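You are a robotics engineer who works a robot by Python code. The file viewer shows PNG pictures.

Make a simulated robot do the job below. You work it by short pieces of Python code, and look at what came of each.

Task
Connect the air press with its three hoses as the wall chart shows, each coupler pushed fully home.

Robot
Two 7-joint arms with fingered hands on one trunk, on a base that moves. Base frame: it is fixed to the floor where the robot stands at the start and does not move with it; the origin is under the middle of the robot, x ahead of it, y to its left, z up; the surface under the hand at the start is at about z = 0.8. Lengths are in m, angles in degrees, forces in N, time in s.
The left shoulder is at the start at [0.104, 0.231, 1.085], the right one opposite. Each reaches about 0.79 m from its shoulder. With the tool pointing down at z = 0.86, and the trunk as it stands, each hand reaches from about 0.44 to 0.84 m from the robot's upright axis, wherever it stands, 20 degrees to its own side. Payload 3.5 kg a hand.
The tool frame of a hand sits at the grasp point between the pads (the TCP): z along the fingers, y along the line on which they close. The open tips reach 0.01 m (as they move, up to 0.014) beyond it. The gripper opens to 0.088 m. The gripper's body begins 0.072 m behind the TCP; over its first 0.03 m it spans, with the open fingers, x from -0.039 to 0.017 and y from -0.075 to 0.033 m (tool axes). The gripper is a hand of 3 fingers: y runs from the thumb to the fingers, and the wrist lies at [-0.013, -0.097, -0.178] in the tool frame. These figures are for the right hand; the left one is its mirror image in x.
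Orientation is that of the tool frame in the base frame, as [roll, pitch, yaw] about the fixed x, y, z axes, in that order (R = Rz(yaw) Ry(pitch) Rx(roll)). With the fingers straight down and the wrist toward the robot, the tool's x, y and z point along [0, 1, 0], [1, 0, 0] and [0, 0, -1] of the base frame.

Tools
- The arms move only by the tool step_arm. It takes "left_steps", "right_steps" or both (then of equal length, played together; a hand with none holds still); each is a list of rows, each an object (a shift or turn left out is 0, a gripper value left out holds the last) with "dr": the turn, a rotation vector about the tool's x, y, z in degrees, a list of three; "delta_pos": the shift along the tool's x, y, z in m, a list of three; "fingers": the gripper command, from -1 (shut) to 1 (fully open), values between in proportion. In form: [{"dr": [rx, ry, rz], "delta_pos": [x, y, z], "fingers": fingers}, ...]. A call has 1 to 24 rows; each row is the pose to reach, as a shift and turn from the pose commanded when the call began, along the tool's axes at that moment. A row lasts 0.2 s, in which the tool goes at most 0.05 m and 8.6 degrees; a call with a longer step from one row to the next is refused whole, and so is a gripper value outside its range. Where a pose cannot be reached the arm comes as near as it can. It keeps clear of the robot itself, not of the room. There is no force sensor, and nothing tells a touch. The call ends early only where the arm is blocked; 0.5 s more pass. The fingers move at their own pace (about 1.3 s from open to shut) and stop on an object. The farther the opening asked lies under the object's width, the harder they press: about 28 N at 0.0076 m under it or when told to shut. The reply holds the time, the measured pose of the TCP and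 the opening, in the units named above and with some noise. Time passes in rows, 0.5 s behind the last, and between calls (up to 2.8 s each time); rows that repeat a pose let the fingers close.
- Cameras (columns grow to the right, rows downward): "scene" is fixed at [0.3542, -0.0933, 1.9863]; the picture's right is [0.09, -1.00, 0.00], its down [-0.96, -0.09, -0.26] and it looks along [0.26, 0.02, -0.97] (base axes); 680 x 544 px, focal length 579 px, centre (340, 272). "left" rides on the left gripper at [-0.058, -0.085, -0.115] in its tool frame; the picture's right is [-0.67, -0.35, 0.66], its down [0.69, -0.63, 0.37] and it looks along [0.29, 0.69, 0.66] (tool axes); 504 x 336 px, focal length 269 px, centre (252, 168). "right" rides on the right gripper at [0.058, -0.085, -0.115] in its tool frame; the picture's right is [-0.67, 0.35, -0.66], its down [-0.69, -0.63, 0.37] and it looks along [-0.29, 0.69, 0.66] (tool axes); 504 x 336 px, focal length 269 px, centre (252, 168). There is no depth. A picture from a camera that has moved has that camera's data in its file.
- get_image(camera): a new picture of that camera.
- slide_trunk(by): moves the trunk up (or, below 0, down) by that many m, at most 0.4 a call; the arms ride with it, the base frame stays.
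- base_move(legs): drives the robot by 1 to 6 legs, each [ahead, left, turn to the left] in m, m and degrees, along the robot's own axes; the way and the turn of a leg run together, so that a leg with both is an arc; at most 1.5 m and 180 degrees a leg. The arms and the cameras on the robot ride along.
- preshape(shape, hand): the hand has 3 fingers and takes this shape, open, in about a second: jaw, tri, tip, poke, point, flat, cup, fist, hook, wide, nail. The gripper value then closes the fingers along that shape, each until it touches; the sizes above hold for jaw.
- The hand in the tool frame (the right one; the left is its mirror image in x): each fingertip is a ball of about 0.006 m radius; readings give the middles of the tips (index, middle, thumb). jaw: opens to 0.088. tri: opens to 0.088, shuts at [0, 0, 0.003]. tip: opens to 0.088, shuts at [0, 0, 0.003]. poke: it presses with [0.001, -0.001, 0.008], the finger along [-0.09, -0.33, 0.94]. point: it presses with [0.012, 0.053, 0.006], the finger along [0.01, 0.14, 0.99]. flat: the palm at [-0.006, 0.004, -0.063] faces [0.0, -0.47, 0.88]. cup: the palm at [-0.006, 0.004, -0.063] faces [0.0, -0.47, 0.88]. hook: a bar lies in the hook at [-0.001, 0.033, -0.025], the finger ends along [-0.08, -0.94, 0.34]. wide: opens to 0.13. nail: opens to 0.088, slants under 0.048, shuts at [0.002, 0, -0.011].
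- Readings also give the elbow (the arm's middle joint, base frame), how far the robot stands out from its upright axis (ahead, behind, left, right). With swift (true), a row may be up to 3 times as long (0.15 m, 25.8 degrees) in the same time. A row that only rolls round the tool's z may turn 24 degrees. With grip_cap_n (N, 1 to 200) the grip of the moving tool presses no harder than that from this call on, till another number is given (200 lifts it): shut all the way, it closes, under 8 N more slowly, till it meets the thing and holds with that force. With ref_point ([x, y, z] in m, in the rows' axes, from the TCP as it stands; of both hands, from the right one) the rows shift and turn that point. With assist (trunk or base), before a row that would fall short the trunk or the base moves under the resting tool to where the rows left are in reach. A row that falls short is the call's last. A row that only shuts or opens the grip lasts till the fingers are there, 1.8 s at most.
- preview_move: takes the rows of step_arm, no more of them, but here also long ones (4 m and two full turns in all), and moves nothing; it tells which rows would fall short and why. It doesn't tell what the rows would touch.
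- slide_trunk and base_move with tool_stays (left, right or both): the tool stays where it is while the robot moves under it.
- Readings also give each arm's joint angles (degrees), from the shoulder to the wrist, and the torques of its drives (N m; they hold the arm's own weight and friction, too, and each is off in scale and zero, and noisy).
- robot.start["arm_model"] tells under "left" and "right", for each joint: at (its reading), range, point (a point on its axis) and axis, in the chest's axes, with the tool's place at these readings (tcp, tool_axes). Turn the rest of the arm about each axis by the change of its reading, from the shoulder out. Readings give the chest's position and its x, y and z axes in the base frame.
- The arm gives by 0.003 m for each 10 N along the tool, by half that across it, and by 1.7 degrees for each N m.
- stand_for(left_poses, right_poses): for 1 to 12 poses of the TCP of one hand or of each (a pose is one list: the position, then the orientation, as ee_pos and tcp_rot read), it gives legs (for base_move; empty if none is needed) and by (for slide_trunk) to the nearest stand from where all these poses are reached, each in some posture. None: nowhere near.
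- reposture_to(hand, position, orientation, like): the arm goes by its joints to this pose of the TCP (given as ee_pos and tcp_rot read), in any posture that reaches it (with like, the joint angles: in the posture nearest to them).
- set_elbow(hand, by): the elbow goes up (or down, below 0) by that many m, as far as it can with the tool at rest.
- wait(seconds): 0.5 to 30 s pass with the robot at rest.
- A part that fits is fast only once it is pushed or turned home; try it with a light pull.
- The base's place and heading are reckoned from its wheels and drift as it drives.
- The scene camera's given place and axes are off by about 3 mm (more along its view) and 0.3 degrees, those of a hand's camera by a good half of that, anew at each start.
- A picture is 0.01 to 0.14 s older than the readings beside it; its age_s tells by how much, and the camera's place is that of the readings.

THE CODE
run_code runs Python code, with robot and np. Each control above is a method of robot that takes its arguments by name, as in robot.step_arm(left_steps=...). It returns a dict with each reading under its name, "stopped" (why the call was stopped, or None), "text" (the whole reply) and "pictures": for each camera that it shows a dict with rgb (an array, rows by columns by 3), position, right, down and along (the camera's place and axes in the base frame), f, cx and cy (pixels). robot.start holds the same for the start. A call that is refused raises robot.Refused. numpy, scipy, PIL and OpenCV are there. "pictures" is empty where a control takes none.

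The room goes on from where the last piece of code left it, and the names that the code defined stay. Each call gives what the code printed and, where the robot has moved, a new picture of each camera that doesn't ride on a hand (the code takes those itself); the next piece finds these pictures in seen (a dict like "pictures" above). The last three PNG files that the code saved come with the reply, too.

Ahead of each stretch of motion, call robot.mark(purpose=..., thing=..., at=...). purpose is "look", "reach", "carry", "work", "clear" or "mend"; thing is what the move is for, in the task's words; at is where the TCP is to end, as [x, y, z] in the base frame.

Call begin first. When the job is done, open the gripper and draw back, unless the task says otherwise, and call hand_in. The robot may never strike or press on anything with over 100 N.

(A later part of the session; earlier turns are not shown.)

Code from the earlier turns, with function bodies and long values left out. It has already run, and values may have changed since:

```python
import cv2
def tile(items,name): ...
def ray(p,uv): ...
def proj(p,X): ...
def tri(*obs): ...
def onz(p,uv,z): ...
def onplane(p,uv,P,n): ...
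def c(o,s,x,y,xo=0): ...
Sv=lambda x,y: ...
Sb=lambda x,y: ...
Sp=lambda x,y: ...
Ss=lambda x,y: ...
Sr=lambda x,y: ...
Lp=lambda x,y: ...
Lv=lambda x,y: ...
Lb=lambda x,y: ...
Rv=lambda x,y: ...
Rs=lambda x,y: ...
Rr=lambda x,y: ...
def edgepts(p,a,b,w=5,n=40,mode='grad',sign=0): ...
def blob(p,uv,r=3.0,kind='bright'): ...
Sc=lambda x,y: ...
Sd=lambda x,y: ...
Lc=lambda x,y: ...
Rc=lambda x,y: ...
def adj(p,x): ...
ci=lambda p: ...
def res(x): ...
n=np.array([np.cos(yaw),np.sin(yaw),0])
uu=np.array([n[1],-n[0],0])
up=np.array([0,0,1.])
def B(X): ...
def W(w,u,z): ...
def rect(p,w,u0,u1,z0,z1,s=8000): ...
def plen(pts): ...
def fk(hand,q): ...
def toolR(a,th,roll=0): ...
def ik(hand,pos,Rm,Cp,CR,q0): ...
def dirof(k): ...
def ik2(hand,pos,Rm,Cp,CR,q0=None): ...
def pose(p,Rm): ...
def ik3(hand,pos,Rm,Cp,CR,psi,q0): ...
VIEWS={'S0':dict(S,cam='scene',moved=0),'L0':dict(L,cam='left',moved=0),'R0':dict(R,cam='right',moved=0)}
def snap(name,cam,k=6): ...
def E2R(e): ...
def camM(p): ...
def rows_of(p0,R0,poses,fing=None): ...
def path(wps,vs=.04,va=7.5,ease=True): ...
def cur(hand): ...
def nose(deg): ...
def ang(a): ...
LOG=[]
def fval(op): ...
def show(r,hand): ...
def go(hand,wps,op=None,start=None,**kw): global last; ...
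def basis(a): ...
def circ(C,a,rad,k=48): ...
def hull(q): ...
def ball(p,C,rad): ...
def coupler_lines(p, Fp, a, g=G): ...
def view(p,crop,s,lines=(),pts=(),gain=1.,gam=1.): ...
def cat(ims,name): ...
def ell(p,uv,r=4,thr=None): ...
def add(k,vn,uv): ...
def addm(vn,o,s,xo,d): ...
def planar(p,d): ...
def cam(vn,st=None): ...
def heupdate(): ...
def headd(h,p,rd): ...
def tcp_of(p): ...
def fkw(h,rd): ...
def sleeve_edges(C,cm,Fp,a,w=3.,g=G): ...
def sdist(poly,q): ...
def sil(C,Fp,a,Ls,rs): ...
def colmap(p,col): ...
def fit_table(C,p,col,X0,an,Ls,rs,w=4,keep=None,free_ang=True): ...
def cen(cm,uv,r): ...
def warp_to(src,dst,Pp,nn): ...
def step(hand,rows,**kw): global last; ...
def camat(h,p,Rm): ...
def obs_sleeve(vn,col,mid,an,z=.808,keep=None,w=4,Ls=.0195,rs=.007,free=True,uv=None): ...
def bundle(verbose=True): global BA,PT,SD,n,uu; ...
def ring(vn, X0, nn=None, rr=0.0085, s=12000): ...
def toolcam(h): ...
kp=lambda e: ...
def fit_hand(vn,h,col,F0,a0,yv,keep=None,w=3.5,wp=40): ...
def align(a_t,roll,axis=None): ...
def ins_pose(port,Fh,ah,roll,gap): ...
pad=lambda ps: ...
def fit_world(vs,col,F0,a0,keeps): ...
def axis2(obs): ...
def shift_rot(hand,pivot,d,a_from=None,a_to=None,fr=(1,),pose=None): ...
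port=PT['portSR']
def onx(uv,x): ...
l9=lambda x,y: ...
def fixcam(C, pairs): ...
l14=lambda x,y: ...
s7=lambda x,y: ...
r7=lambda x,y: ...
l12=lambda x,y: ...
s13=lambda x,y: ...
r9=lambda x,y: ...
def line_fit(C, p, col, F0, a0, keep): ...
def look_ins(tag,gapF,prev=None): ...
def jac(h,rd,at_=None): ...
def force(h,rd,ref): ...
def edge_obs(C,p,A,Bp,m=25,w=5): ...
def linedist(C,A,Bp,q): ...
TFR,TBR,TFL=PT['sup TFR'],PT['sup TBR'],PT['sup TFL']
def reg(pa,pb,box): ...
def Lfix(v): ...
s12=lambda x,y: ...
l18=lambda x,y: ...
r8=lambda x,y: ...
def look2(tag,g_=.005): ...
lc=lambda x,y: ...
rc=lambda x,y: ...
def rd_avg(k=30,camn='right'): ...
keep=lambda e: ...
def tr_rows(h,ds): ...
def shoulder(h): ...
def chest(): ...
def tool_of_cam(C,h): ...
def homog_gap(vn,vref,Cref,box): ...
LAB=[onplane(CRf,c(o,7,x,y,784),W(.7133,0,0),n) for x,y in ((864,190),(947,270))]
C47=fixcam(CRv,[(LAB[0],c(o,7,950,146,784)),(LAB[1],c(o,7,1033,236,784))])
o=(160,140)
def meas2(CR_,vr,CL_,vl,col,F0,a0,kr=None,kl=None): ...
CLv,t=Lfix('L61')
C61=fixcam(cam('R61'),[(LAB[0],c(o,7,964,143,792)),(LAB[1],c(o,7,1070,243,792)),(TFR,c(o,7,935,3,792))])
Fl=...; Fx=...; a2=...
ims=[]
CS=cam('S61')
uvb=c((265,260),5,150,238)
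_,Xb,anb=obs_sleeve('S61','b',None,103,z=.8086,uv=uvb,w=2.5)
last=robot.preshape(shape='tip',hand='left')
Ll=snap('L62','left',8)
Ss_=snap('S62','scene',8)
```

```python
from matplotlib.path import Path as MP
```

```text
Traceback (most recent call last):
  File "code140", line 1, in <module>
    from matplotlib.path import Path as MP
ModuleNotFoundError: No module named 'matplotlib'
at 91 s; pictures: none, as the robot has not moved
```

```python
def hand_sph(h,p,Rm):
    m=1 if h=='right' else -1
    L=[((0,0,0),.015),((0,.03,-.025),.018),((0,-.02,-.03),.016),((-.008,.01,-.07),.033),((-.008,-.03,-.09),.04),((-.012,-.06,-.13),.048),((-.013,-.097,-.178),.055),((-.013,-.115,-.215),.05),((.058,-.085,-.115),.024),((.04,-.09,-.14),.022)]
    return [(p+Rm@(np.array(v)*[m,1,1]),r) for v,r in L]
def arm_sph(h,q,Cp,CRm):
    pts=fk(h,q)[2]@CRm.T+Cp
    return [(pts[3]+(pts[5]-pts[3])*s,.048) for s in np.linspace(0,1,6)]+[(pts[1]+(pts[3]-pts[1])*s,.055) for s in (.3,.6)]
def clear2(A,Bs): return min(np.linalg.norm(a-b)-r-s for a,r in A for b,s in Bs)
MASK=np.array([(325,108),(400,120),(504,170),(504,336),(380,336),(350,280),(205,275),(205,215),(240,170),(280,140)],np.float32)
def free_px(uv,h='right',mg=12):
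    x=uv[0] if h=='right' else 504-uv[0]
    return 22<x<482 and 22<uv[1]<314 and cv2.pointPolygonTest(MASK,(float(x),float(uv[1])),True)<-mg
TP=np.array([0,0,.003])
Cp,CRm=chest()
LP={}
for nm,X,an in (('b2',W(.5628,-.1807,.8086),101),('r1',W(.665,.084,.8086),69),('r2',W(.627,.072,.8086),62),('y1',W(.586,-.118,.8086),86),('y2',W(.545,-.12,.8086),86),('P',PT['portP']-n*.02,0),('B',PT['portB']-n*.02,0),('UP',PT['pressUP']-n*.02,0),('DN',PT['pressDN']-n*.02,0)):
    Rm=toolR(nose(an),40);p=X-Rm@TP
    q,err,el=ik2('left',p,Rm,Cp,CRm,np.array(last['left_joint angles']))
    LP[nm]=hand_sph('left',p,Rm)+arm_sph('left',q,Cp,CRm);print(nm,q.round(0),round(err,2),B(el).round(3))
rng=np.random.default_rng(0);res=[]
tg=[PT['portP'],PT['portB'],PT['portP']-n*.03,PT['portB']-n*.03]
Tc=toolcam('right')
for it in range(9000):
    cp=W(rng.uniform(.6,.69),rng.uniform(.08,.33),rng.uniform(.93,1.15));a,th,ro=rng.uniform(90,230),rng.uniform(-35,35),rng.uniform(-45,45)
    d=cp-PT['portA'];dist=np.linalg.norm(d)
    if not(.16<-(d@n)/dist<.3) or not(30<np.degrees(np.arctan2(d[2],d@uu))<62):continue
    Rm=toolR(nose(a),th,ro);p=cp-Rm@Tc['position'];C_=camat('right',p,Rm)
    if (PT['portB']-cp)@C_['along']<.05 or not all(free_px(proj(C_,X)) for X in tg):continue
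    S=hand_sph('right',p,Rm)
    if max(s@n+r for s,r in S)>.785 or min(s[2]-r for s,r in S)<.93:continue
    cl=min(clear2(S,LP[k]) for k in ('r1','r2','P','b2'))
    if cl<.03:continue
    v=np.cross(d,n);v/=np.linalg.norm(v);sc=np.linalg.norm(proj(C_,PT['portA']+v*.001)-proj(C_,PT['portA']))
    res.append((sc,a,th,ro,cp,p,Rm,cl))
res.sort(key=lambda t:-t[0]);print(len(res));OBSV=[]
for r_ in res[:30]:
    q,err,el=ik2('right',r_[5],r_[6],Cp,CRm)
    cl=min(clear2(arm_sph('right',q,Cp,CRm),LP[k]) for k in ('r1','r2','P','b2'))
    if err<.5: OBSV.append(r_);print(len(OBSV)-1,np.round(r_[:4],2),'cam',B(r_[4]).round(3),'tcp',B(r_[5]).round(3),'cl',round(r_[7],3),round(cl,3),q.round(0),B(el).round(2),proj(camat('right',r_[5],r_[6]),PT['portA']).round(0))
```

```text
b2 [ 126.   13. -118.  102.  119. -111.  144.] 0.0 [ 0.499 -0.257  1.162]
r1 [107. -21. -90.  33.  74. -96.  80.] 9.1 [ 0.428 -0.131  1.029]
r2 [ 104.  -15.  -87.   51.   73. -108.   87.] 0.0 [ 0.449 -0.155  1.025]
y1 [ 120.   10. -110.   95.  109. -116.  133.] 0.0 [ 0.502 -0.245  1.131]
y2 [ 126.    7. -112.  102.  113. -113.  140.] 0.0 [ 0.489 -0.224  1.153]
P [ 78.  27. -61.  95.  57. -61.  -2.] 0.0 [ 0.498 -0.395  0.96 ]
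B [ 67.  40. -52. 106.  63. -61. -12.] 0.0 [ 0.464 -0.475  0.943]
UP [ 37.  66.  -2. 112. 112. -78. -48.] 0.0 [ 0.328 -0.614  0.962]
DN [ 49.  72.  -2. 109. 122. -86. -40.] 0.0 [ 0.352 -0.616  1.008]
321
0 [  1.35 173.74   1.04 -27.15] cam [0.66  0.1   1.015] tcp [ 0.73  -0.025  0.95 ] cl 0.045 -0.056 [  66.   30.   -6.   74.  123. -104.  -17.] [0.48 0.21 0.93] [127. 244.]
1 [  1.3  199.3  -25.59 -27.37] cam [0.656 0.144 1.011] tcp [0.715 0.002 0.98 ] cl 0.047 -0.036 [  64.   34.   -2.   80.  133. -107.  -39.] [0.47 0.23 0.93] [ 97. 224.]
2 [  1.27 202.65 -19.17 -26.13] cam [0.643 0.14  1.037] tcp [ 0.684 -0.006  0.994] cl 0.048 -0.035 [  66.   38.   -8.   81.  142. -111.  -32.] [0.48 0.24 0.95] [115. 276.]
3 [  1.27 168.04  -4.34 -25.65] cam [0.646 0.108 1.045] tcp [ 0.738 -0.003  0.982] cl 0.07 -0.036 [ 66.  38.  -9.  82. 118. -94. -14.] [0.48 0.24 0.95] [ 90. 226.]
4 [  1.26 190.56 -15.46 -24.24] cam [0.662 0.126 1.025] tcp [ 0.725 -0.008  0.973] cl 0.056 -0.047 [  68.   34.   -7.   76.  129. -107.  -30.] [0.48 0.23 0.95] [112. 221.]
5 [  1.24 220.3  -33.98  -4.65] cam [0.641 0.116 1.073] tcp [ 0.667 -0.028  1.016] cl 0.037 -0.013 [  75.   46.  -22.   91.  141. -106.  -49.] [0.49 0.26 1.  ] [ 84. 240.]
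6 [  1.23 211.79 -23.53  -6.1 ] cam [0.652 0.091 1.096] tcp [ 0.686 -0.043  1.022] cl 0.043 -0.019 [  82.   42.  -26.   81.  140. -110.  -37.] [0.5  0.23 1.02] [ 91. 244.]
7 [  1.21 187.78 -24.21 -10.74] cam [0.652 0.104 1.044] tcp [ 0.738 -0.011  0.979] cl 0.067 -0.032 [ 71.  42. -19.  85. 117. -95. -32.] [0.48 0.25 0.98] [110. 166.]
8 [  1.17 181.61 -31.63  -5.59] cam [0.638 0.103 1.061] tcp [0.746 0.006 1.001] cl 0.075 -0.004 [ 73.  49. -24.  92. 109. -86. -29.] [0.48 0.28 1.  ] [ 97. 119.]
9 [  1.11 181.24 -14.28  -8.38] cam [0.634 0.084 1.065] tcp [ 0.717 -0.019  0.98 ] cl 0.053 -0.024 [ 75.  45. -25.  86. 120. -97. -18.] [0.49 0.25 1.  ] [134. 200.]
10 [ 1.1  92.76 23.96 13.39] cam [0.62  0.083 1.097] tcp [0.675 0.086 0.95 ] cl 0.039 0.053 [ 77.  76. -48. 105. 112. -80.  78.] [0.41 0.36 1.08] [100. 136.]
11 [  1.09 157.41  -2.32 -32.63] cam [0.625 0.163 1.041] tcp [0.735 0.063 0.992] cl 0.045 -0.002 [ 57.  41.   2.  88. 117. -90. -12.] [0.44 0.28 0.92] [ 72. 199.]
12 [  1.08 206.98 -22.75 -39.5 ] cam [0.649 0.238 1.036] tcp [0.681 0.085 1.026] cl 0.084 -0.013 [  65.   35.   13.   71.  162. -137.  -19.] [0.47 0.24 0.94] [101. 286.]
13 [  1.07 182.72 -22.29 -13.06] cam [0.643 0.132 1.042] tcp [0.736 0.022 0.979] cl 0.06 -0.01 [ 68.  46. -17.  87. 119. -93. -30.] [0.47 0.27 0.97] [124. 153.]
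14 [  1.06 179.57  -7.5  -10.17] cam [0.662 0.113 1.036] tcp [0.736 0.008 0.946] cl 0.051 -0.032 [  73.   41.  -21.   75.  124. -103.  -21.] [0.49 0.24 0.98] [162. 171.]
15 [  1.06 138.79  12.15 -26.19] cam [0.63  0.136 1.074] tcp [0.742 0.056 0.999] cl 0.073 -0.004 [ 60.  43.  -2.  89. 110. -89.  10.] [0.45 0.28 0.94] [ 67. 222.]
16 [  1.06 150.06 -13.59 -14.95] cam [0.622 0.137 1.056] tcp [0.75  0.084 0.982] cl 0.054 0.022 [ 64.  57. -19.  95. 103. -80.  -2.] [0.44 0.32 0.99] [74. 93.]
17 [  1.05 228.39 -34.34  -1.56] cam [0.624 0.155 1.051] tcp [0.632 0.01  0.99 ] cl 0.042 0.01 [  69.   55.  -23.   98.  150. -107.  -59.] [0.46 0.3  1.  ] [129. 274.]
18 [  1.04 147.35  -1.33  -7.32] cam [0.634 0.094 1.064] tcp [0.74  0.041 0.961] cl 0.073 0.008 [ 72.  53. -28.  88. 109. -88.  10.] [0.47 0.29 1.  ] [120. 140.]
19 [  1.03 203.96 -28.83 -16.57] cam [0.635 0.169 1.065] tcp [0.691 0.03  1.019] cl 0.069 0.0 [  67.   46.   -9.   87.  140. -107.  -39.] [0.47 0.28 0.97] [111. 217.]
20 [  1.02 199.69 -24.07 -30.31] cam [0.647 0.218 1.07 ] tcp [0.703 0.074 1.043] cl 0.094 0.006 [  67.   43.    2.   75.  149. -118.  -31.] [0.47 0.27 0.97] [ 86. 234.]
21 [  1.02 179.2  -26.96  -6.76] cam [0.652 0.148 1.035] tcp [0.758 0.053 0.968] cl 0.061 0.003 [ 68.  50. -20.  86. 113. -89. -33.] [0.46 0.29 0.98] [143.  92.]
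22 [  1.02 184.5  -16.54 -29.58] cam [0.658 0.195 1.033] tcp [0.737 0.066 0.993] cl 0.072 -0.012 [  64.   38.    3.   75.  133. -110.  -30.] [0.47 0.25 0.94] [102. 186.]
23 [  1.02 212.85 -17.21 -12.17] cam [0.636 0.146 1.083] tcp [0.655 0.008 1.009] cl 0.054 0.004 [  76.   49.  -24.   84.  154. -115.  -34.] [0.48 0.27 1.01] [153. 281.]
24 [  1.01 179.55  -6.01 -35.18] cam [0.653 0.197 1.018] tcp [0.724 0.063 0.978] cl 0.061 -0.013 [  62.   36.    5.   72.  137. -113.  -23.] [0.46 0.25 0.93] [121. 218.]
25 [  1.01 149.02 -12.09  -8.76] cam [0.624 0.123 1.074] tcp [0.746 0.078 0.987] cl 0.071 0.033 [ 71.  60. -27.  93. 106. -83.   3.] [0.45 0.32 1.02] [92. 94.]
26 [  1.01 179.55 -28.2    1.93] cam [0.633 0.118 1.047] tcp [0.74  0.034 0.969] cl 0.058 0.01 [ 74.  55. -32.  93. 110. -86. -27.] [0.47 0.3  1.02] [164. 104.]
27 [  1.   190.56  -9.73  -2.21] cam [0.655 0.081 1.113] tcp [ 0.713 -0.023  1.011] cl 0.063 -0.01 [  87.   43.  -32.   75.  135. -111.  -18.] [0.51 0.23 1.05] [142. 213.]
28 [  1.   139.43   0.28 -10.29] cam [0.626 0.126 1.07 ] tcp [0.74  0.082 0.971] cl 0.069 0.026 [ 67.  57. -22.  91. 108. -86.  13.] [0.45 0.32 1.  ] [ 93. 119.]
29 [  1.   191.1  -26.38 -21.31] cam [0.626 0.179 1.048] tcp [0.706 0.051 1.007] cl 0.053 0.003 [  61.   45.   -3.   89.  131. -101.  -34.] [0.45 0.28 0.95] [112. 188.]
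at 91 s; pictures: none, as the robot has not moved
```

```python
q0r=np.array(last['right_joint angles'])
def best_ik(h,p,Rm,q0,psis=(20,40,60,80,100,120)):
    out=[]
    for psi in psis:
        q,err,el,mg=ik3(h,p,Rm,Cp,CRm,psi,q0)
        if err<.5: out.append((mg,psi,q,el))
    return max(out,key=lambda t:t[0]) if out else None
for nm in ('portP','portB','pressUP'):
  for th in (20,40,60):
    for ro in (0,30,60,90):
        Rm=toolR(n,th,ro);p=PT[nm]-n*.02-Rm@TP
        b=best_ik('right',p,Rm,np.array([50,50,-20,100,70,-100,150.]))
        print(nm,th,ro,None if b is None else (round(b[0]),b[1],b[2].round(0).tolist(),B(b[3]).round(2).tolist()))
```

```text
portP 20 0 (-45, 120, [114.0, 30.0, -105.0, 87.0, 121.0, -118.0, 217.0], [0.53, 0.12, 1.13])
portP 20 30 (-31, 120, [115.0, 48.0, -106.0, 101.0, 107.0, -79.0, 203.0], [0.51, 0.21, 1.16])
portP 20 60 (-11, 120, [110.0, 62.0, -110.0, 106.0, 101.0, -39.0, 183.0], [0.48, 0.28, 1.15])
portP 20 90 (29, 100, [75.0, 68.0, -77.0, 102.0, 123.0, -27.0, 143.0], [0.43, 0.34, 1.03])
portP 40 0 (-35, 20, [52.0, 1.0, -29.0, 96.0, 46.0, -174.0, 207.0], [0.41, 0.07, 0.83])
portP 40 30 (-36, 20, [49.0, 8.0, -21.0, 108.0, 59.0, -157.0, 208.0], [0.41, 0.12, 0.82])
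portP 40 60 (-27, 20, [41.0, 15.0, -12.0, 115.0, 64.0, -125.0, 199.0], [0.38, 0.17, 0.81])
portP 40 90 (-14, 20, [31.0, 18.0, -5.0, 113.0, 71.0, -91.0, 186.0], [0.34, 0.2, 0.79])
portP 60 0 (-16, 20, [43.0, 2.0, -36.0, 100.0, 1.0, -137.0, 188.0], [0.37, 0.09, 0.8])
portP 60 30 (-32, 20, [42.0, 7.0, -29.0, 111.0, 24.0, -134.0, 204.0], [0.38, 0.12, 0.8])
portP 60 60 (-39, 20, [37.0, 12.0, -22.0, 118.0, 37.0, -117.0, 211.0], [0.36, 0.15, 0.79])
portP 60 90 (-38, 20, [29.0, 16.0, -15.0, 119.0, 46.0, -89.0, 210.0], [0.32, 0.18, 0.78])
portB 20 0 (-44, 120, [115.0, 13.0, -102.0, 67.0, 127.0, -123.0, 216.0], [0.52, 0.03, 1.11])
portB 20 30 (-35, 120, [116.0, 32.0, -103.0, 88.0, 112.0, -83.0, 207.0], [0.52, 0.12, 1.15])
portB 20 60 (-24, 20, [54.0, 9.0, -16.0, 98.0, 78.0, -130.0, 196.0], [0.43, 0.12, 0.84])
portB 20 90 (20, 120, [102.0, 53.0, -110.0, 100.0, 144.0, -3.0, 128.0], [0.5, 0.25, 1.1])
portB 40 0 (-48, 20, [61.0, -10.0, -33.0, 78.0, 50.0, -178.0, 220.0], [0.42, 0.01, 0.87])
portB 40 30 (-61, 40, [64.0, 10.0, -41.0, 96.0, 75.0, -156.0, 233.0], [0.46, 0.1, 0.88])
portB 40 60 (-35, 20, [48.0, 7.0, -23.0, 106.0, 55.0, -123.0, 207.0], [0.4, 0.11, 0.82])
portB 40 90 (-23, 20, [38.0, 13.0, -19.0, 109.0, 58.0, -86.0, 195.0], [0.36, 0.16, 0.8])
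portB 60 0 (-29, 20, [53.0, -9.0, -40.0, 81.0, 5.0, -143.0, 201.0], [0.39, 0.02, 0.84])
portB 60 30 (-43, 20, [50.0, -3.0, -36.0, 96.0, 22.0, -137.0, 215.0], [0.4, 0.05, 0.83])
portB 60 60 (-49, 20, [45.0, 4.0, -32.0, 107.0, 31.0, -118.0, 221.0], [0.39, 0.1, 0.81])
portB 60 90 (-50, 20, [38.0, 10.0, -28.0, 112.0, 34.0, -89.0, 222.0], [0.36, 0.14, 0.79])
pressUP 20 0 None
pressUP 20 30 None
pressUP 20 60 (-26, 120, [125.0, 0.0, -95.0, 50.0, 125.0, -64.0, 198.0], [0.48, -0.04, 1.14])
pressUP 20 90 (-20, 20, [72.0, -13.0, -25.0, 71.0, 57.0, -81.0, 192.0], [0.44, -0.02, 0.91])
pressUP 40 0 None
pressUP 40 30 None
pressUP 40 60 (-53, 40, [94.0, -19.0, -35.0, 53.0, 52.0, -107.0, 225.0], [0.45, -0.08, 1.0])
pressUP 40 90 (-46, 20, [70.0, -18.0, -31.0, 74.0, 35.0, -83.0, 218.0], [0.42, -0.04, 0.91])
pressUP 60 0 None
pressUP 60 30 None
pressUP 60 60 (-62, 20, [92.0, -34.0, -20.0, 42.0, 16.0, -106.0, 234.0], [0.39, -0.12, 0.99])
pressUP 60 90 (-71, 20, [73.0, -25.0, -33.0, 67.0, 17.0, -90.0, 243.0], [0.4, -0.07, 0.92])
at 91 s; pictures: none, as the robot has not moved
```

```python
def two_rows(wl,wr,opl=None,opr=None,kl={},kr={},dl=0,dr=0):
    out={}
    for h,w,op,k,d in (('left',wl,opl,kl,dl),('right',wr,opr,kr,dr)):
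        p0,R0_=cur(h);ps=[(p0,R0_)]*d+path([(p0,R0_)]+w,**k);out[h]=ps
    N=max(len(v) for v in out.values())
    for h in out: out[h]=out[h]+[out[h][-1]]*(N-len(out[h]))
    cl=min(clear2(hand_sph('left',*a),hand_sph('right',*b)) for a,b in zip(out['left'],out['right']))
    print('rows',N,'hand clearance',round(cl,3))
    return {h+'_steps':rows_of(*cur(h),out[h],None if op is None else fval(op)) for h,op in (('left',opl),('right',opr))},out
Ro=toolR(nose(149),-12,-9);po=W(.738,.088,.992)
print(proj(camat('right',po,Ro),np.array([PT['portP'],PT['portA'],PT['portB']])).round(0),B(camat('right',po,Ro)['position']))
pr0,Rr0=cur('right')
wr=[(pr0+W(-.012,0,.045),toolR(nose(4),66,10)),(W(.665,.285,.965),toolR(nose(65),28,0)),(po,Ro)]
Rb=toolR(nose(anb),40);pb=Xb-nose(anb)*.0115-Rb@TP
wl=[(W(.62,-.08,.92),toolR(nose(72),22,-5)),(pb+up*.028,Rb)]
kw,PS=two_rows(wl,wr,opl=.028,kl=dict(va=7.5),kr=dict(va=8.4))
pv=robot.preview_move(**kw) if len(kw['left_steps'])<=24 else None
print(pv and pv['text'])
```

```text
[[ 89. 132.]
 [ 98.  94.]
 [105.  61.]] [0.6157 0.134  1.0789]
rows 22 hand clearance 0.15
every row is in reach
left fingertips at the last pose, as now bent (base frame): [[0.642, 0.013, 0.835], [0.588, -0.001, 0.871], [0.543, 0.021, 0.836]]
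right fingertips at the last pose, as now bent (base frame): [[0.699, -0.265, 0.992], [0.708, -0.275, 0.995], [0.671, -0.297, 0.987]]
at 91 s; pictures: scene
```

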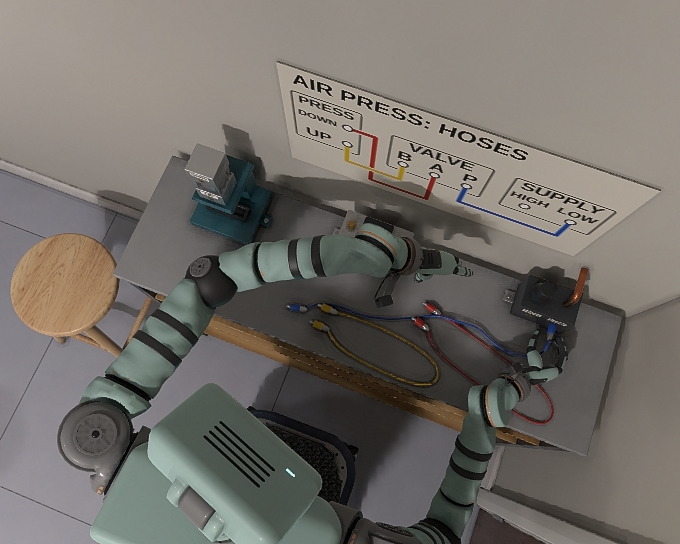

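```python
robot.mark(purpose='reach',thing='free coupler of the blue hose',at=[float(v) for v in pb])
last=robot.step_arm(**kw);LOG.append(last);show(last,'left');show(last,'right')
Rr_=snap('R63','right',16);Ll=snap('L63','left',12);Ss_=snap('S63','scene',16)
CLv=cam('L63');CRv=cam('R63')
cat([view(Ll,(0,0,504,336),2,coupler_lines(CLv,Xb,nose(anb)),gain=1.6),view(Rr_,(0,0,504,336),2,pts=[proj(CRv,PT[k]) for k in('portP','portA','portB')],gain=1.6)],'a.png')
cat([view(Ss_,(265,240,585,440),5,gain=1.6)],'b.png')
```

```text
t 95.7 stopped None left B [ 0.5652 -0.1757  0.8374] rot [179.7, -39.8, 85.7] open 0.0292 
 tips [[-0.0003, 0.0194, 0.0026], [0.0074, -0.0026, -0.0399], [0.0004, -0.0207, 0.0022]] 
 q [118.2, 19.5, -104.7, 104.2, 125.8, -133.4, 153.6] elbow [ 0.514 -0.295  1.139] tq [8.94, 3.84, 4.29, -0.48, -0.06, -0.38, -0.14] chest [0.1907, 0.064, 1.0669]
t 95.7 stopped None right B [0.739  0.0865 0.9906] rot [170.9, 11.9, 131.3] open 0.031 
 tips [[0.0054, 0.0201, 0.0034], [-0.0099, 0.0217, 0.0035], [-0.0002, -0.0217, 0.0016]] 
 q [64.6, 47.4, -7.7, 95.5, 103.1, -104.3, 9.6] elbow [0.458 0.286 0.967] tq [7.62, 7.49, 4.36, 2.92, 0.07, 0.5, 0.06] chest [0.1907, 0.064, 1.0669]
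at 96 s; pictures: scene, b.png
```

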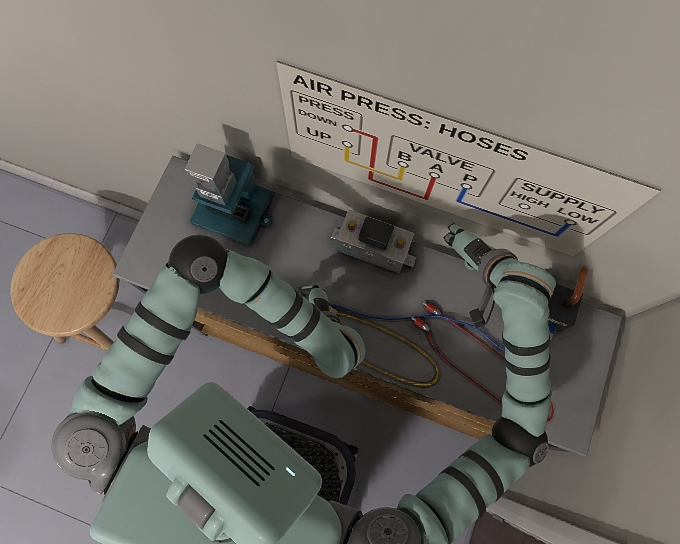

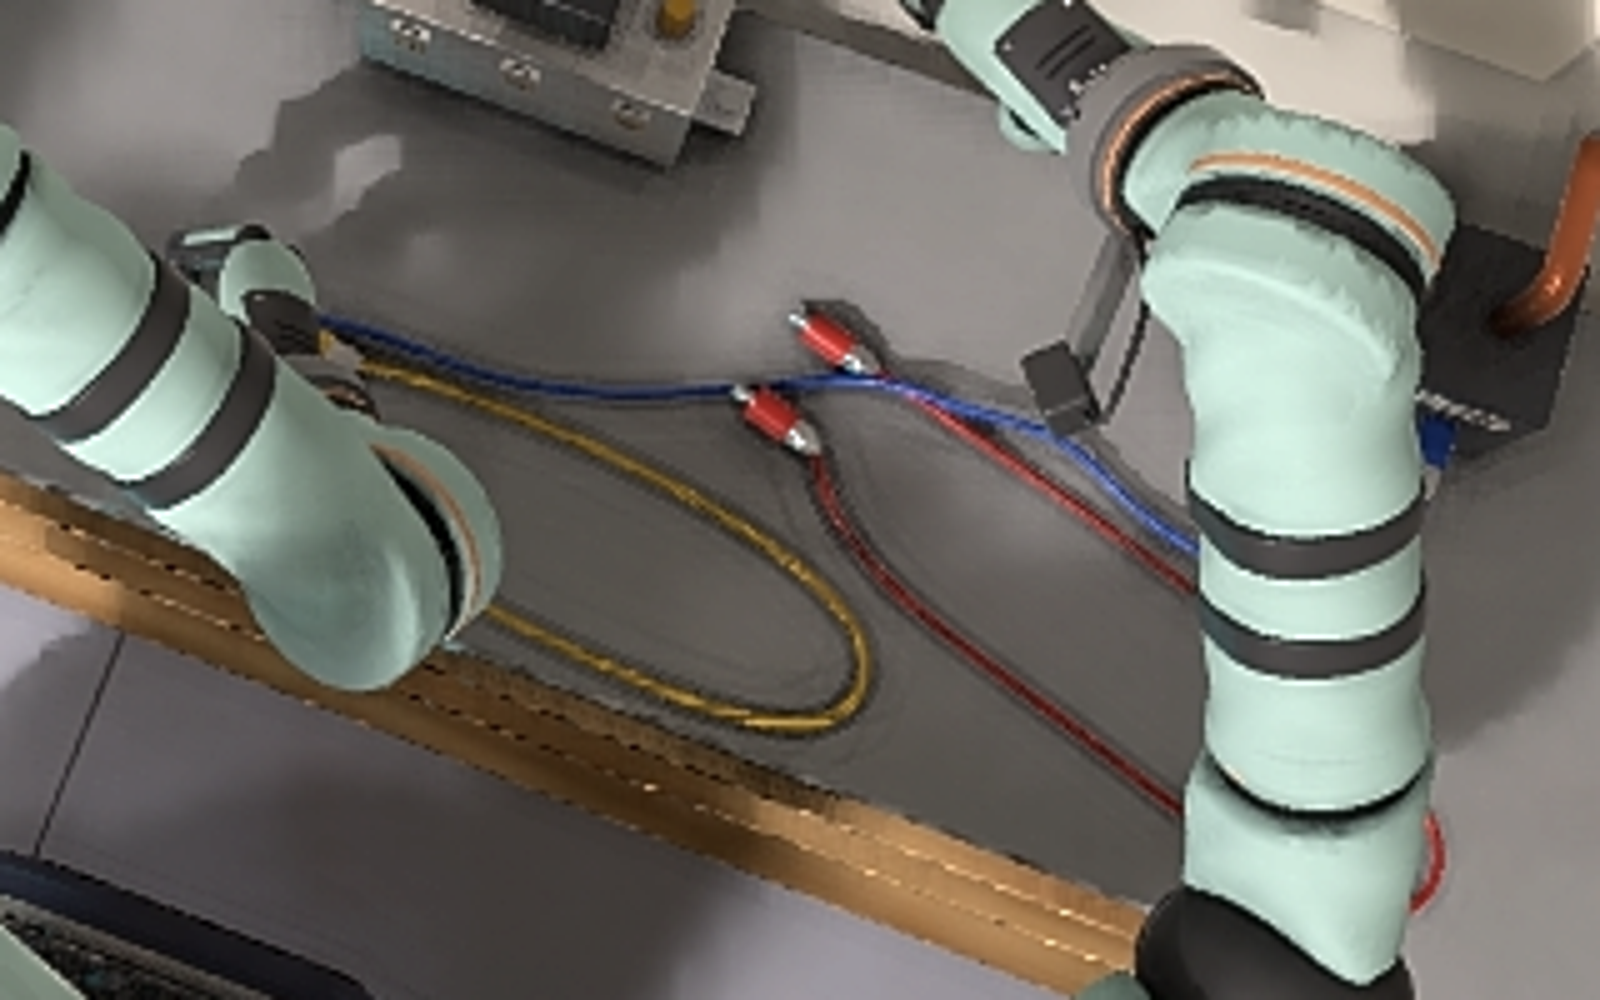

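```python
cat([view(Ll,(0,0,504,336),3,coupler_lines(CLv,Xb,nose(anb)),gain=1.6)],'l.png')
cat([view(Rr_,(0,0,504,336),3,pts=[proj(CRv,PT[k]) for k in('portP','portA','portB')],gain=1.6)],'r.png')
```

```text
at 96 s; pictures: l.png, r.png
```

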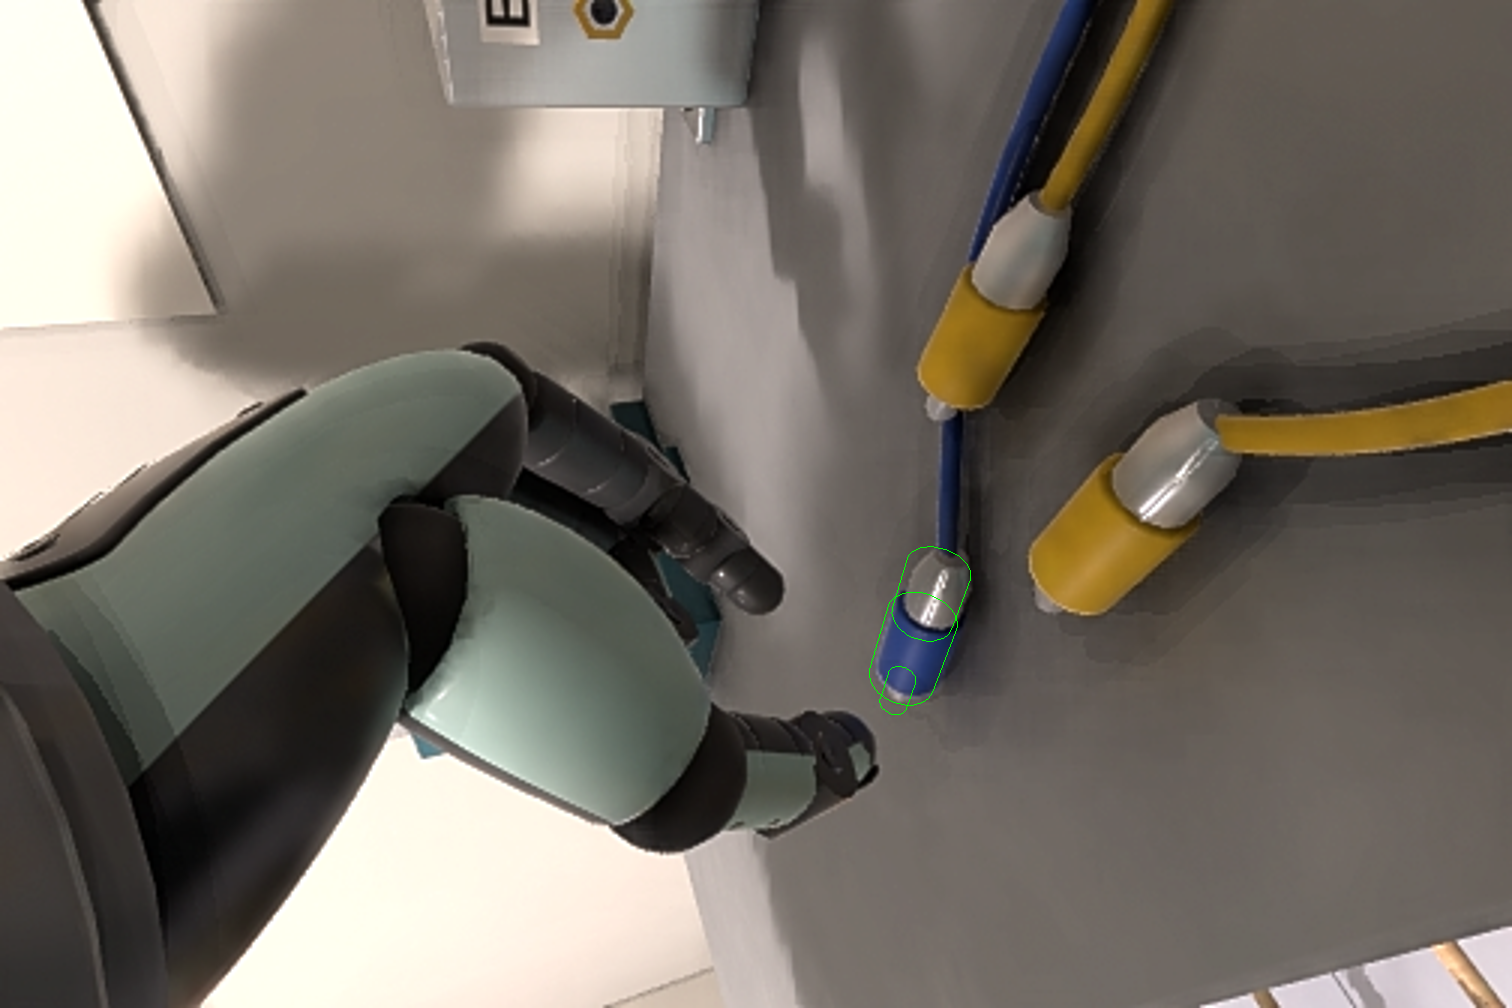

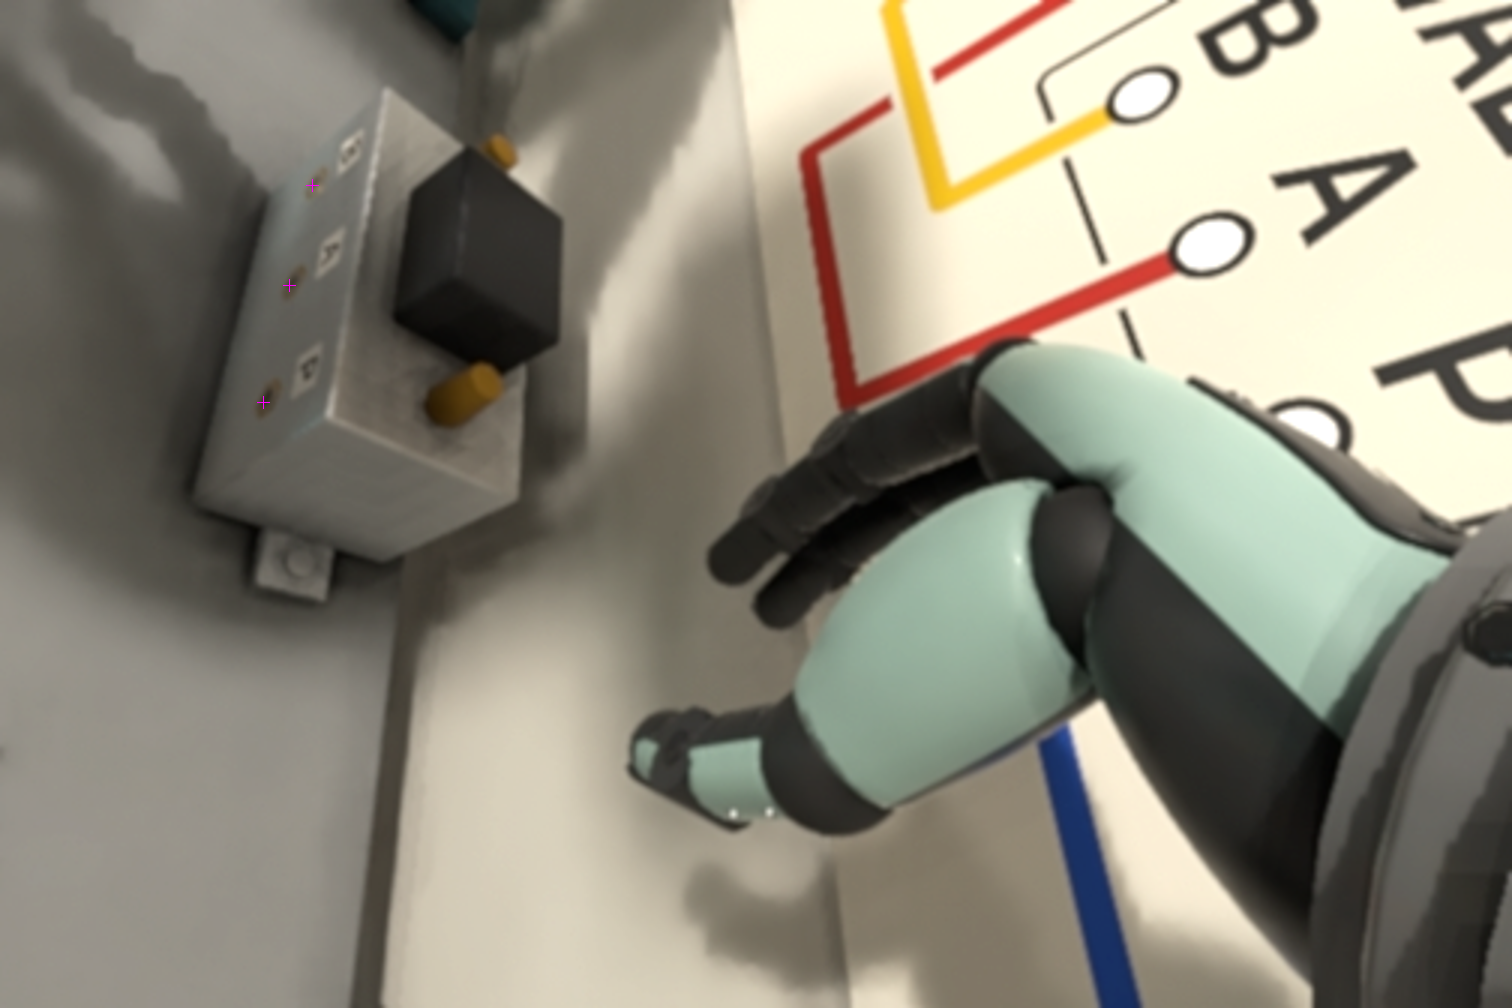

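```python
CS=cam('S61')
Fx,ax,e=line_fit(CLv,VIEWS['L63'],'b',Xb,nose(anb),lambda e:e[:,1]>200)
Fs,as_,es=line_fit(CS,VIEWS['S61'],'b',Xb,nose(anb),None)
def axis2g(obs,X0,a0):
    Ns=[];Cs=[]
    for C,F_,a_ in obs:
        o_=C['position'];m=np.cross(F_-o_,a_);Ns.append(m/np.linalg.norm(m));Cs.append(o_)
    a=np.cross(*Ns);a/=np.linalg.norm(a);a*=np.sign(a@a0)
    return np.linalg.solve(np.array(Ns+[a]),[Ns[0]@Cs[0],Ns[1]@Cs[1],a@X0]),a
F2,a2=axis2g([(CLv,Fx,ax),(CS,Fs,as_)],(Fx+Fs)/2,nose(anb))
print(B(Fx),B(Fs),B(F2),B(a2),ang(a2),np.degrees(np.arcsin(a2[2])))
pt,Rt=tcp_of(VIEWS['L63']);print(B(pt))
tp=[pt+Rt@np.array(v) for v in last['left_fingertips']]
cat([view(VIEWS['L63'],(230,170,340,270),8,coupler_lines(CLv,F2,a2),[proj(CLv,v) for v in tp],gain=2),view(VIEWS['S61'],(282,295,314,320),22,coupler_lines(CS,F2,a2),gain=2)],'a.png')
```

```text
[ 0.5612 -0.1867  0.8081] [ 0.5609 -0.1898  0.8086] [ 0.5613 -0.1883  0.8077] [-0.2146 -0.9752  0.0532] 102.4110407877828 3.0488831425858423
[ 0.5657 -0.1747  0.838 ]
at 96 s; pictures: a.png
```

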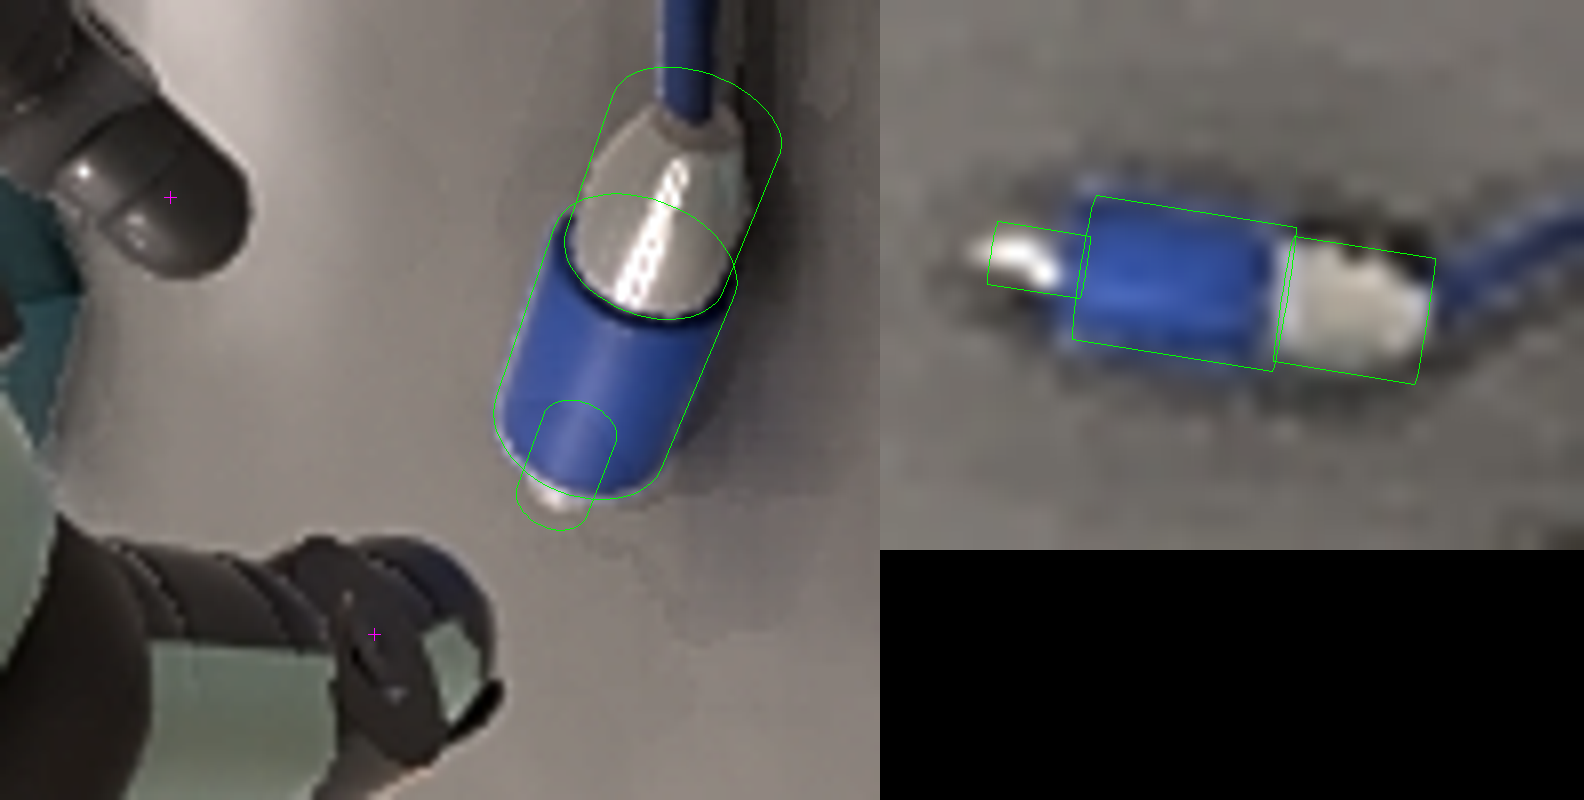

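```python
Fb=W(.5613,-.189,.808);anb=102.4
Rb=toolR(nose(anb),40);pb=Fb-nose(anb)*.0115-Rb@TP;pb[2]=.8078
p0,R0_=cur('left');off=p0-pt;print(B(off),B(pb))
rows=rows_of(pt,Rt,[(pb+up*.014,Rb),(pb+up*.004,Rb),(pb,Rb)],fval(.024))
REFL=[last]
step('left',rows)
print('force',force('left',last,REFL))
Ll=snap('L64','left',12);CLv=cam('L64');pt,Rt=tcp_of(Ll);print(B(pt),Rt.T@(Fb-nose(anb)*.0115-pt))
tp=[pt+Rt@np.array(v) for v in last['left_fingertips']]
cat([view(Ll,(220,160,340,270),8,coupler_lines(CLv,Fb,nose(anb)),[proj(CLv,v) for v in tp],gain=2.4)],'a.png')
```

```text
[-0.0006 -0.001  -0.0006] [ 0.5642 -0.1759  0.8078]
t 96.8 stopped None left B [ 0.5636 -0.1749  0.8098] rot [179.7, -40.1, 87.0] open 0.0228 
 tips [[0.0, 0.0164, 0.0031], [0.0072, -0.0033, -0.0393], [0.0015, -0.0181, 0.0023]] 
 q [115.1, 17.1, -106.9, 101.6, 123.3, -131.7, 154.4] elbow [ 0.515 -0.289  1.118] tq [7.58, 4.81, 3.35, -0.35, 0.04, 0.01, -0.13] chest [0.189, 0.0647, 1.0675]
force [ 0.7 -1.5 -4.3]
[ 0.5628 -0.1752  0.8092] [0.0009 0.0015 0.0024]
at 97 s; pictures: scene, a.png
```

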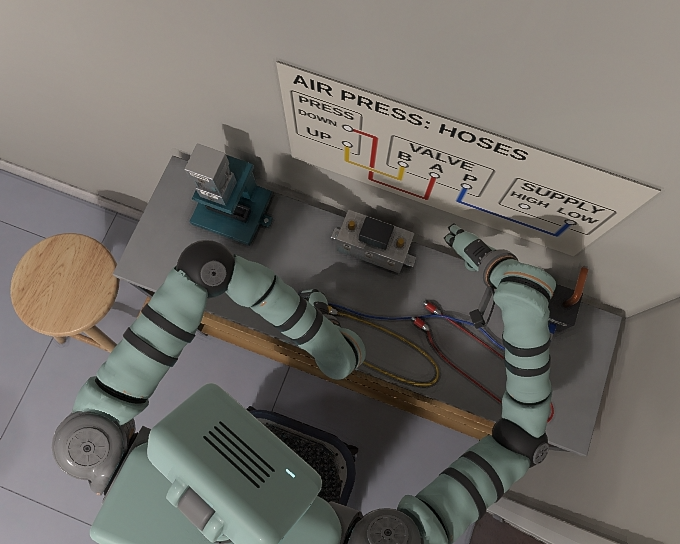

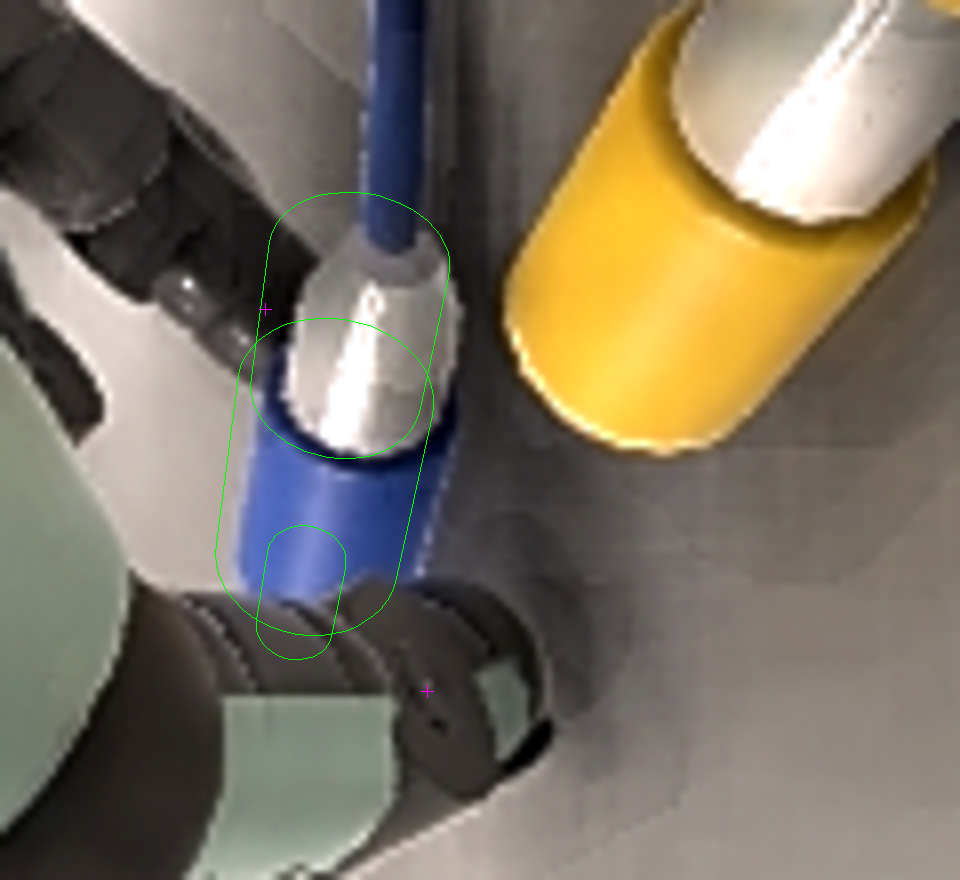

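```python
step('left',[{'delta_pos':[0,.0007,0],'fingers':-1}]*3,grip_cap_n=5)
Ll=snap('L65','left',8)
ims=[view(Ll,(220,160,340,270),7,gain=2.4)]
if last['left_opening']>.007:
    robot.mark(purpose='carry',thing='blue hose coupler to VALVE P',at=[float(v) for v in PT['portP']-n*.03])
    step('left',tr_rows('left',[(0,0,.008),(0,.001,.02),(0,.003,.035)]))
    Ll=snap('L66','left',8);ims.append(view(Ll,(220,160,340,270),7,gain=2.4))
cat(ims,'a.png')
```

```text
t 97.9 stopped None left B [ 0.5656 -0.1767  0.8093] rot [179.4, -40.1, 87.3] open 0.0062 
 tips [[0.0004, 0.0132, 0.004], [0.0073, -0.0035, -0.0394], [0.002, -0.0098, 0.0025]] 
 q [115.1, 17.2, -107.0, 101.5, 122.9, -131.8, 154.2] elbow [ 0.515 -0.29   1.118] tq [6.5, 3.72, 3.34, 0.48, 0.6, 0.67, 0.0] chest [0.1894, 0.0646, 1.0674]
at 98 s; pictures: scene, a.png
```

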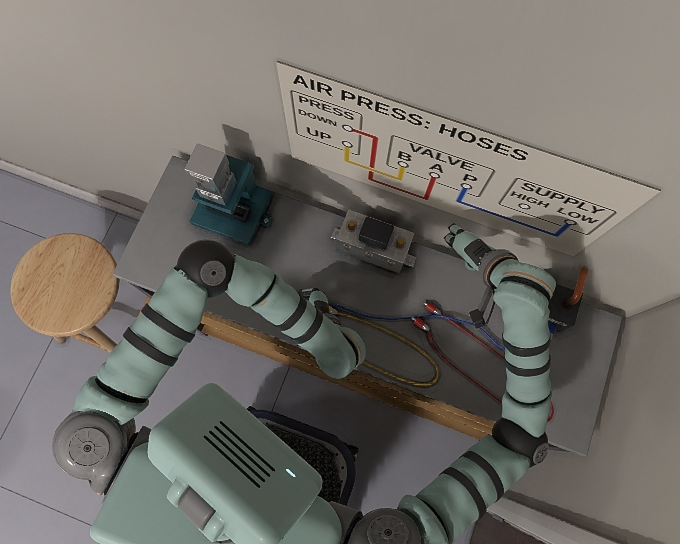

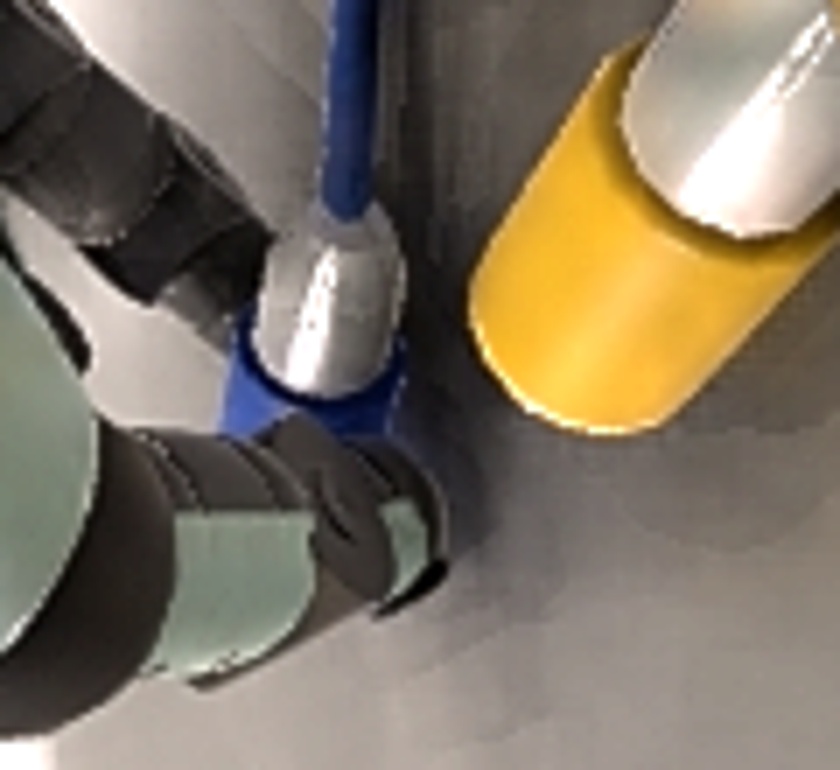

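```python
print('force',force('left',last,REFL))
robot.mark(purpose='carry',thing='blue hose coupler to VALVE P',at=[float(v) for v in PT['portP']-n*.03])
step('left',tr_rows('left',[(0,0,.007),(0,.001,.016),(0,.002,.026)]))
Ll=snap('L66','left',8);ims.append(view(Ll,(220,160,340,270),7,gain=2.4))
cat(ims,'a.png')
```

```text
force [-1.8 -0.6 -7.1]
t 99.0 stopped None left B [ 0.5647 -0.1754  0.8329] rot [179.9, -40.0, 86.9] open 0.0068 
 tips [[-0.0006, 0.0113, 0.0042], [0.0069, -0.0033, -0.0449], [-0.0006, -0.0098, 0.0027]] 
 q [118.8, 18.6, -106.1, 103.0, 126.0, -131.4, 153.1] elbow [ 0.51  -0.288  1.14 ] tq [9.41, 4.08, 3.96, -0.7, 0.01, -0.37, -0.12] chest [0.1905, 0.0645, 1.0676]
at 99 s; pictures: scene, a.png
```

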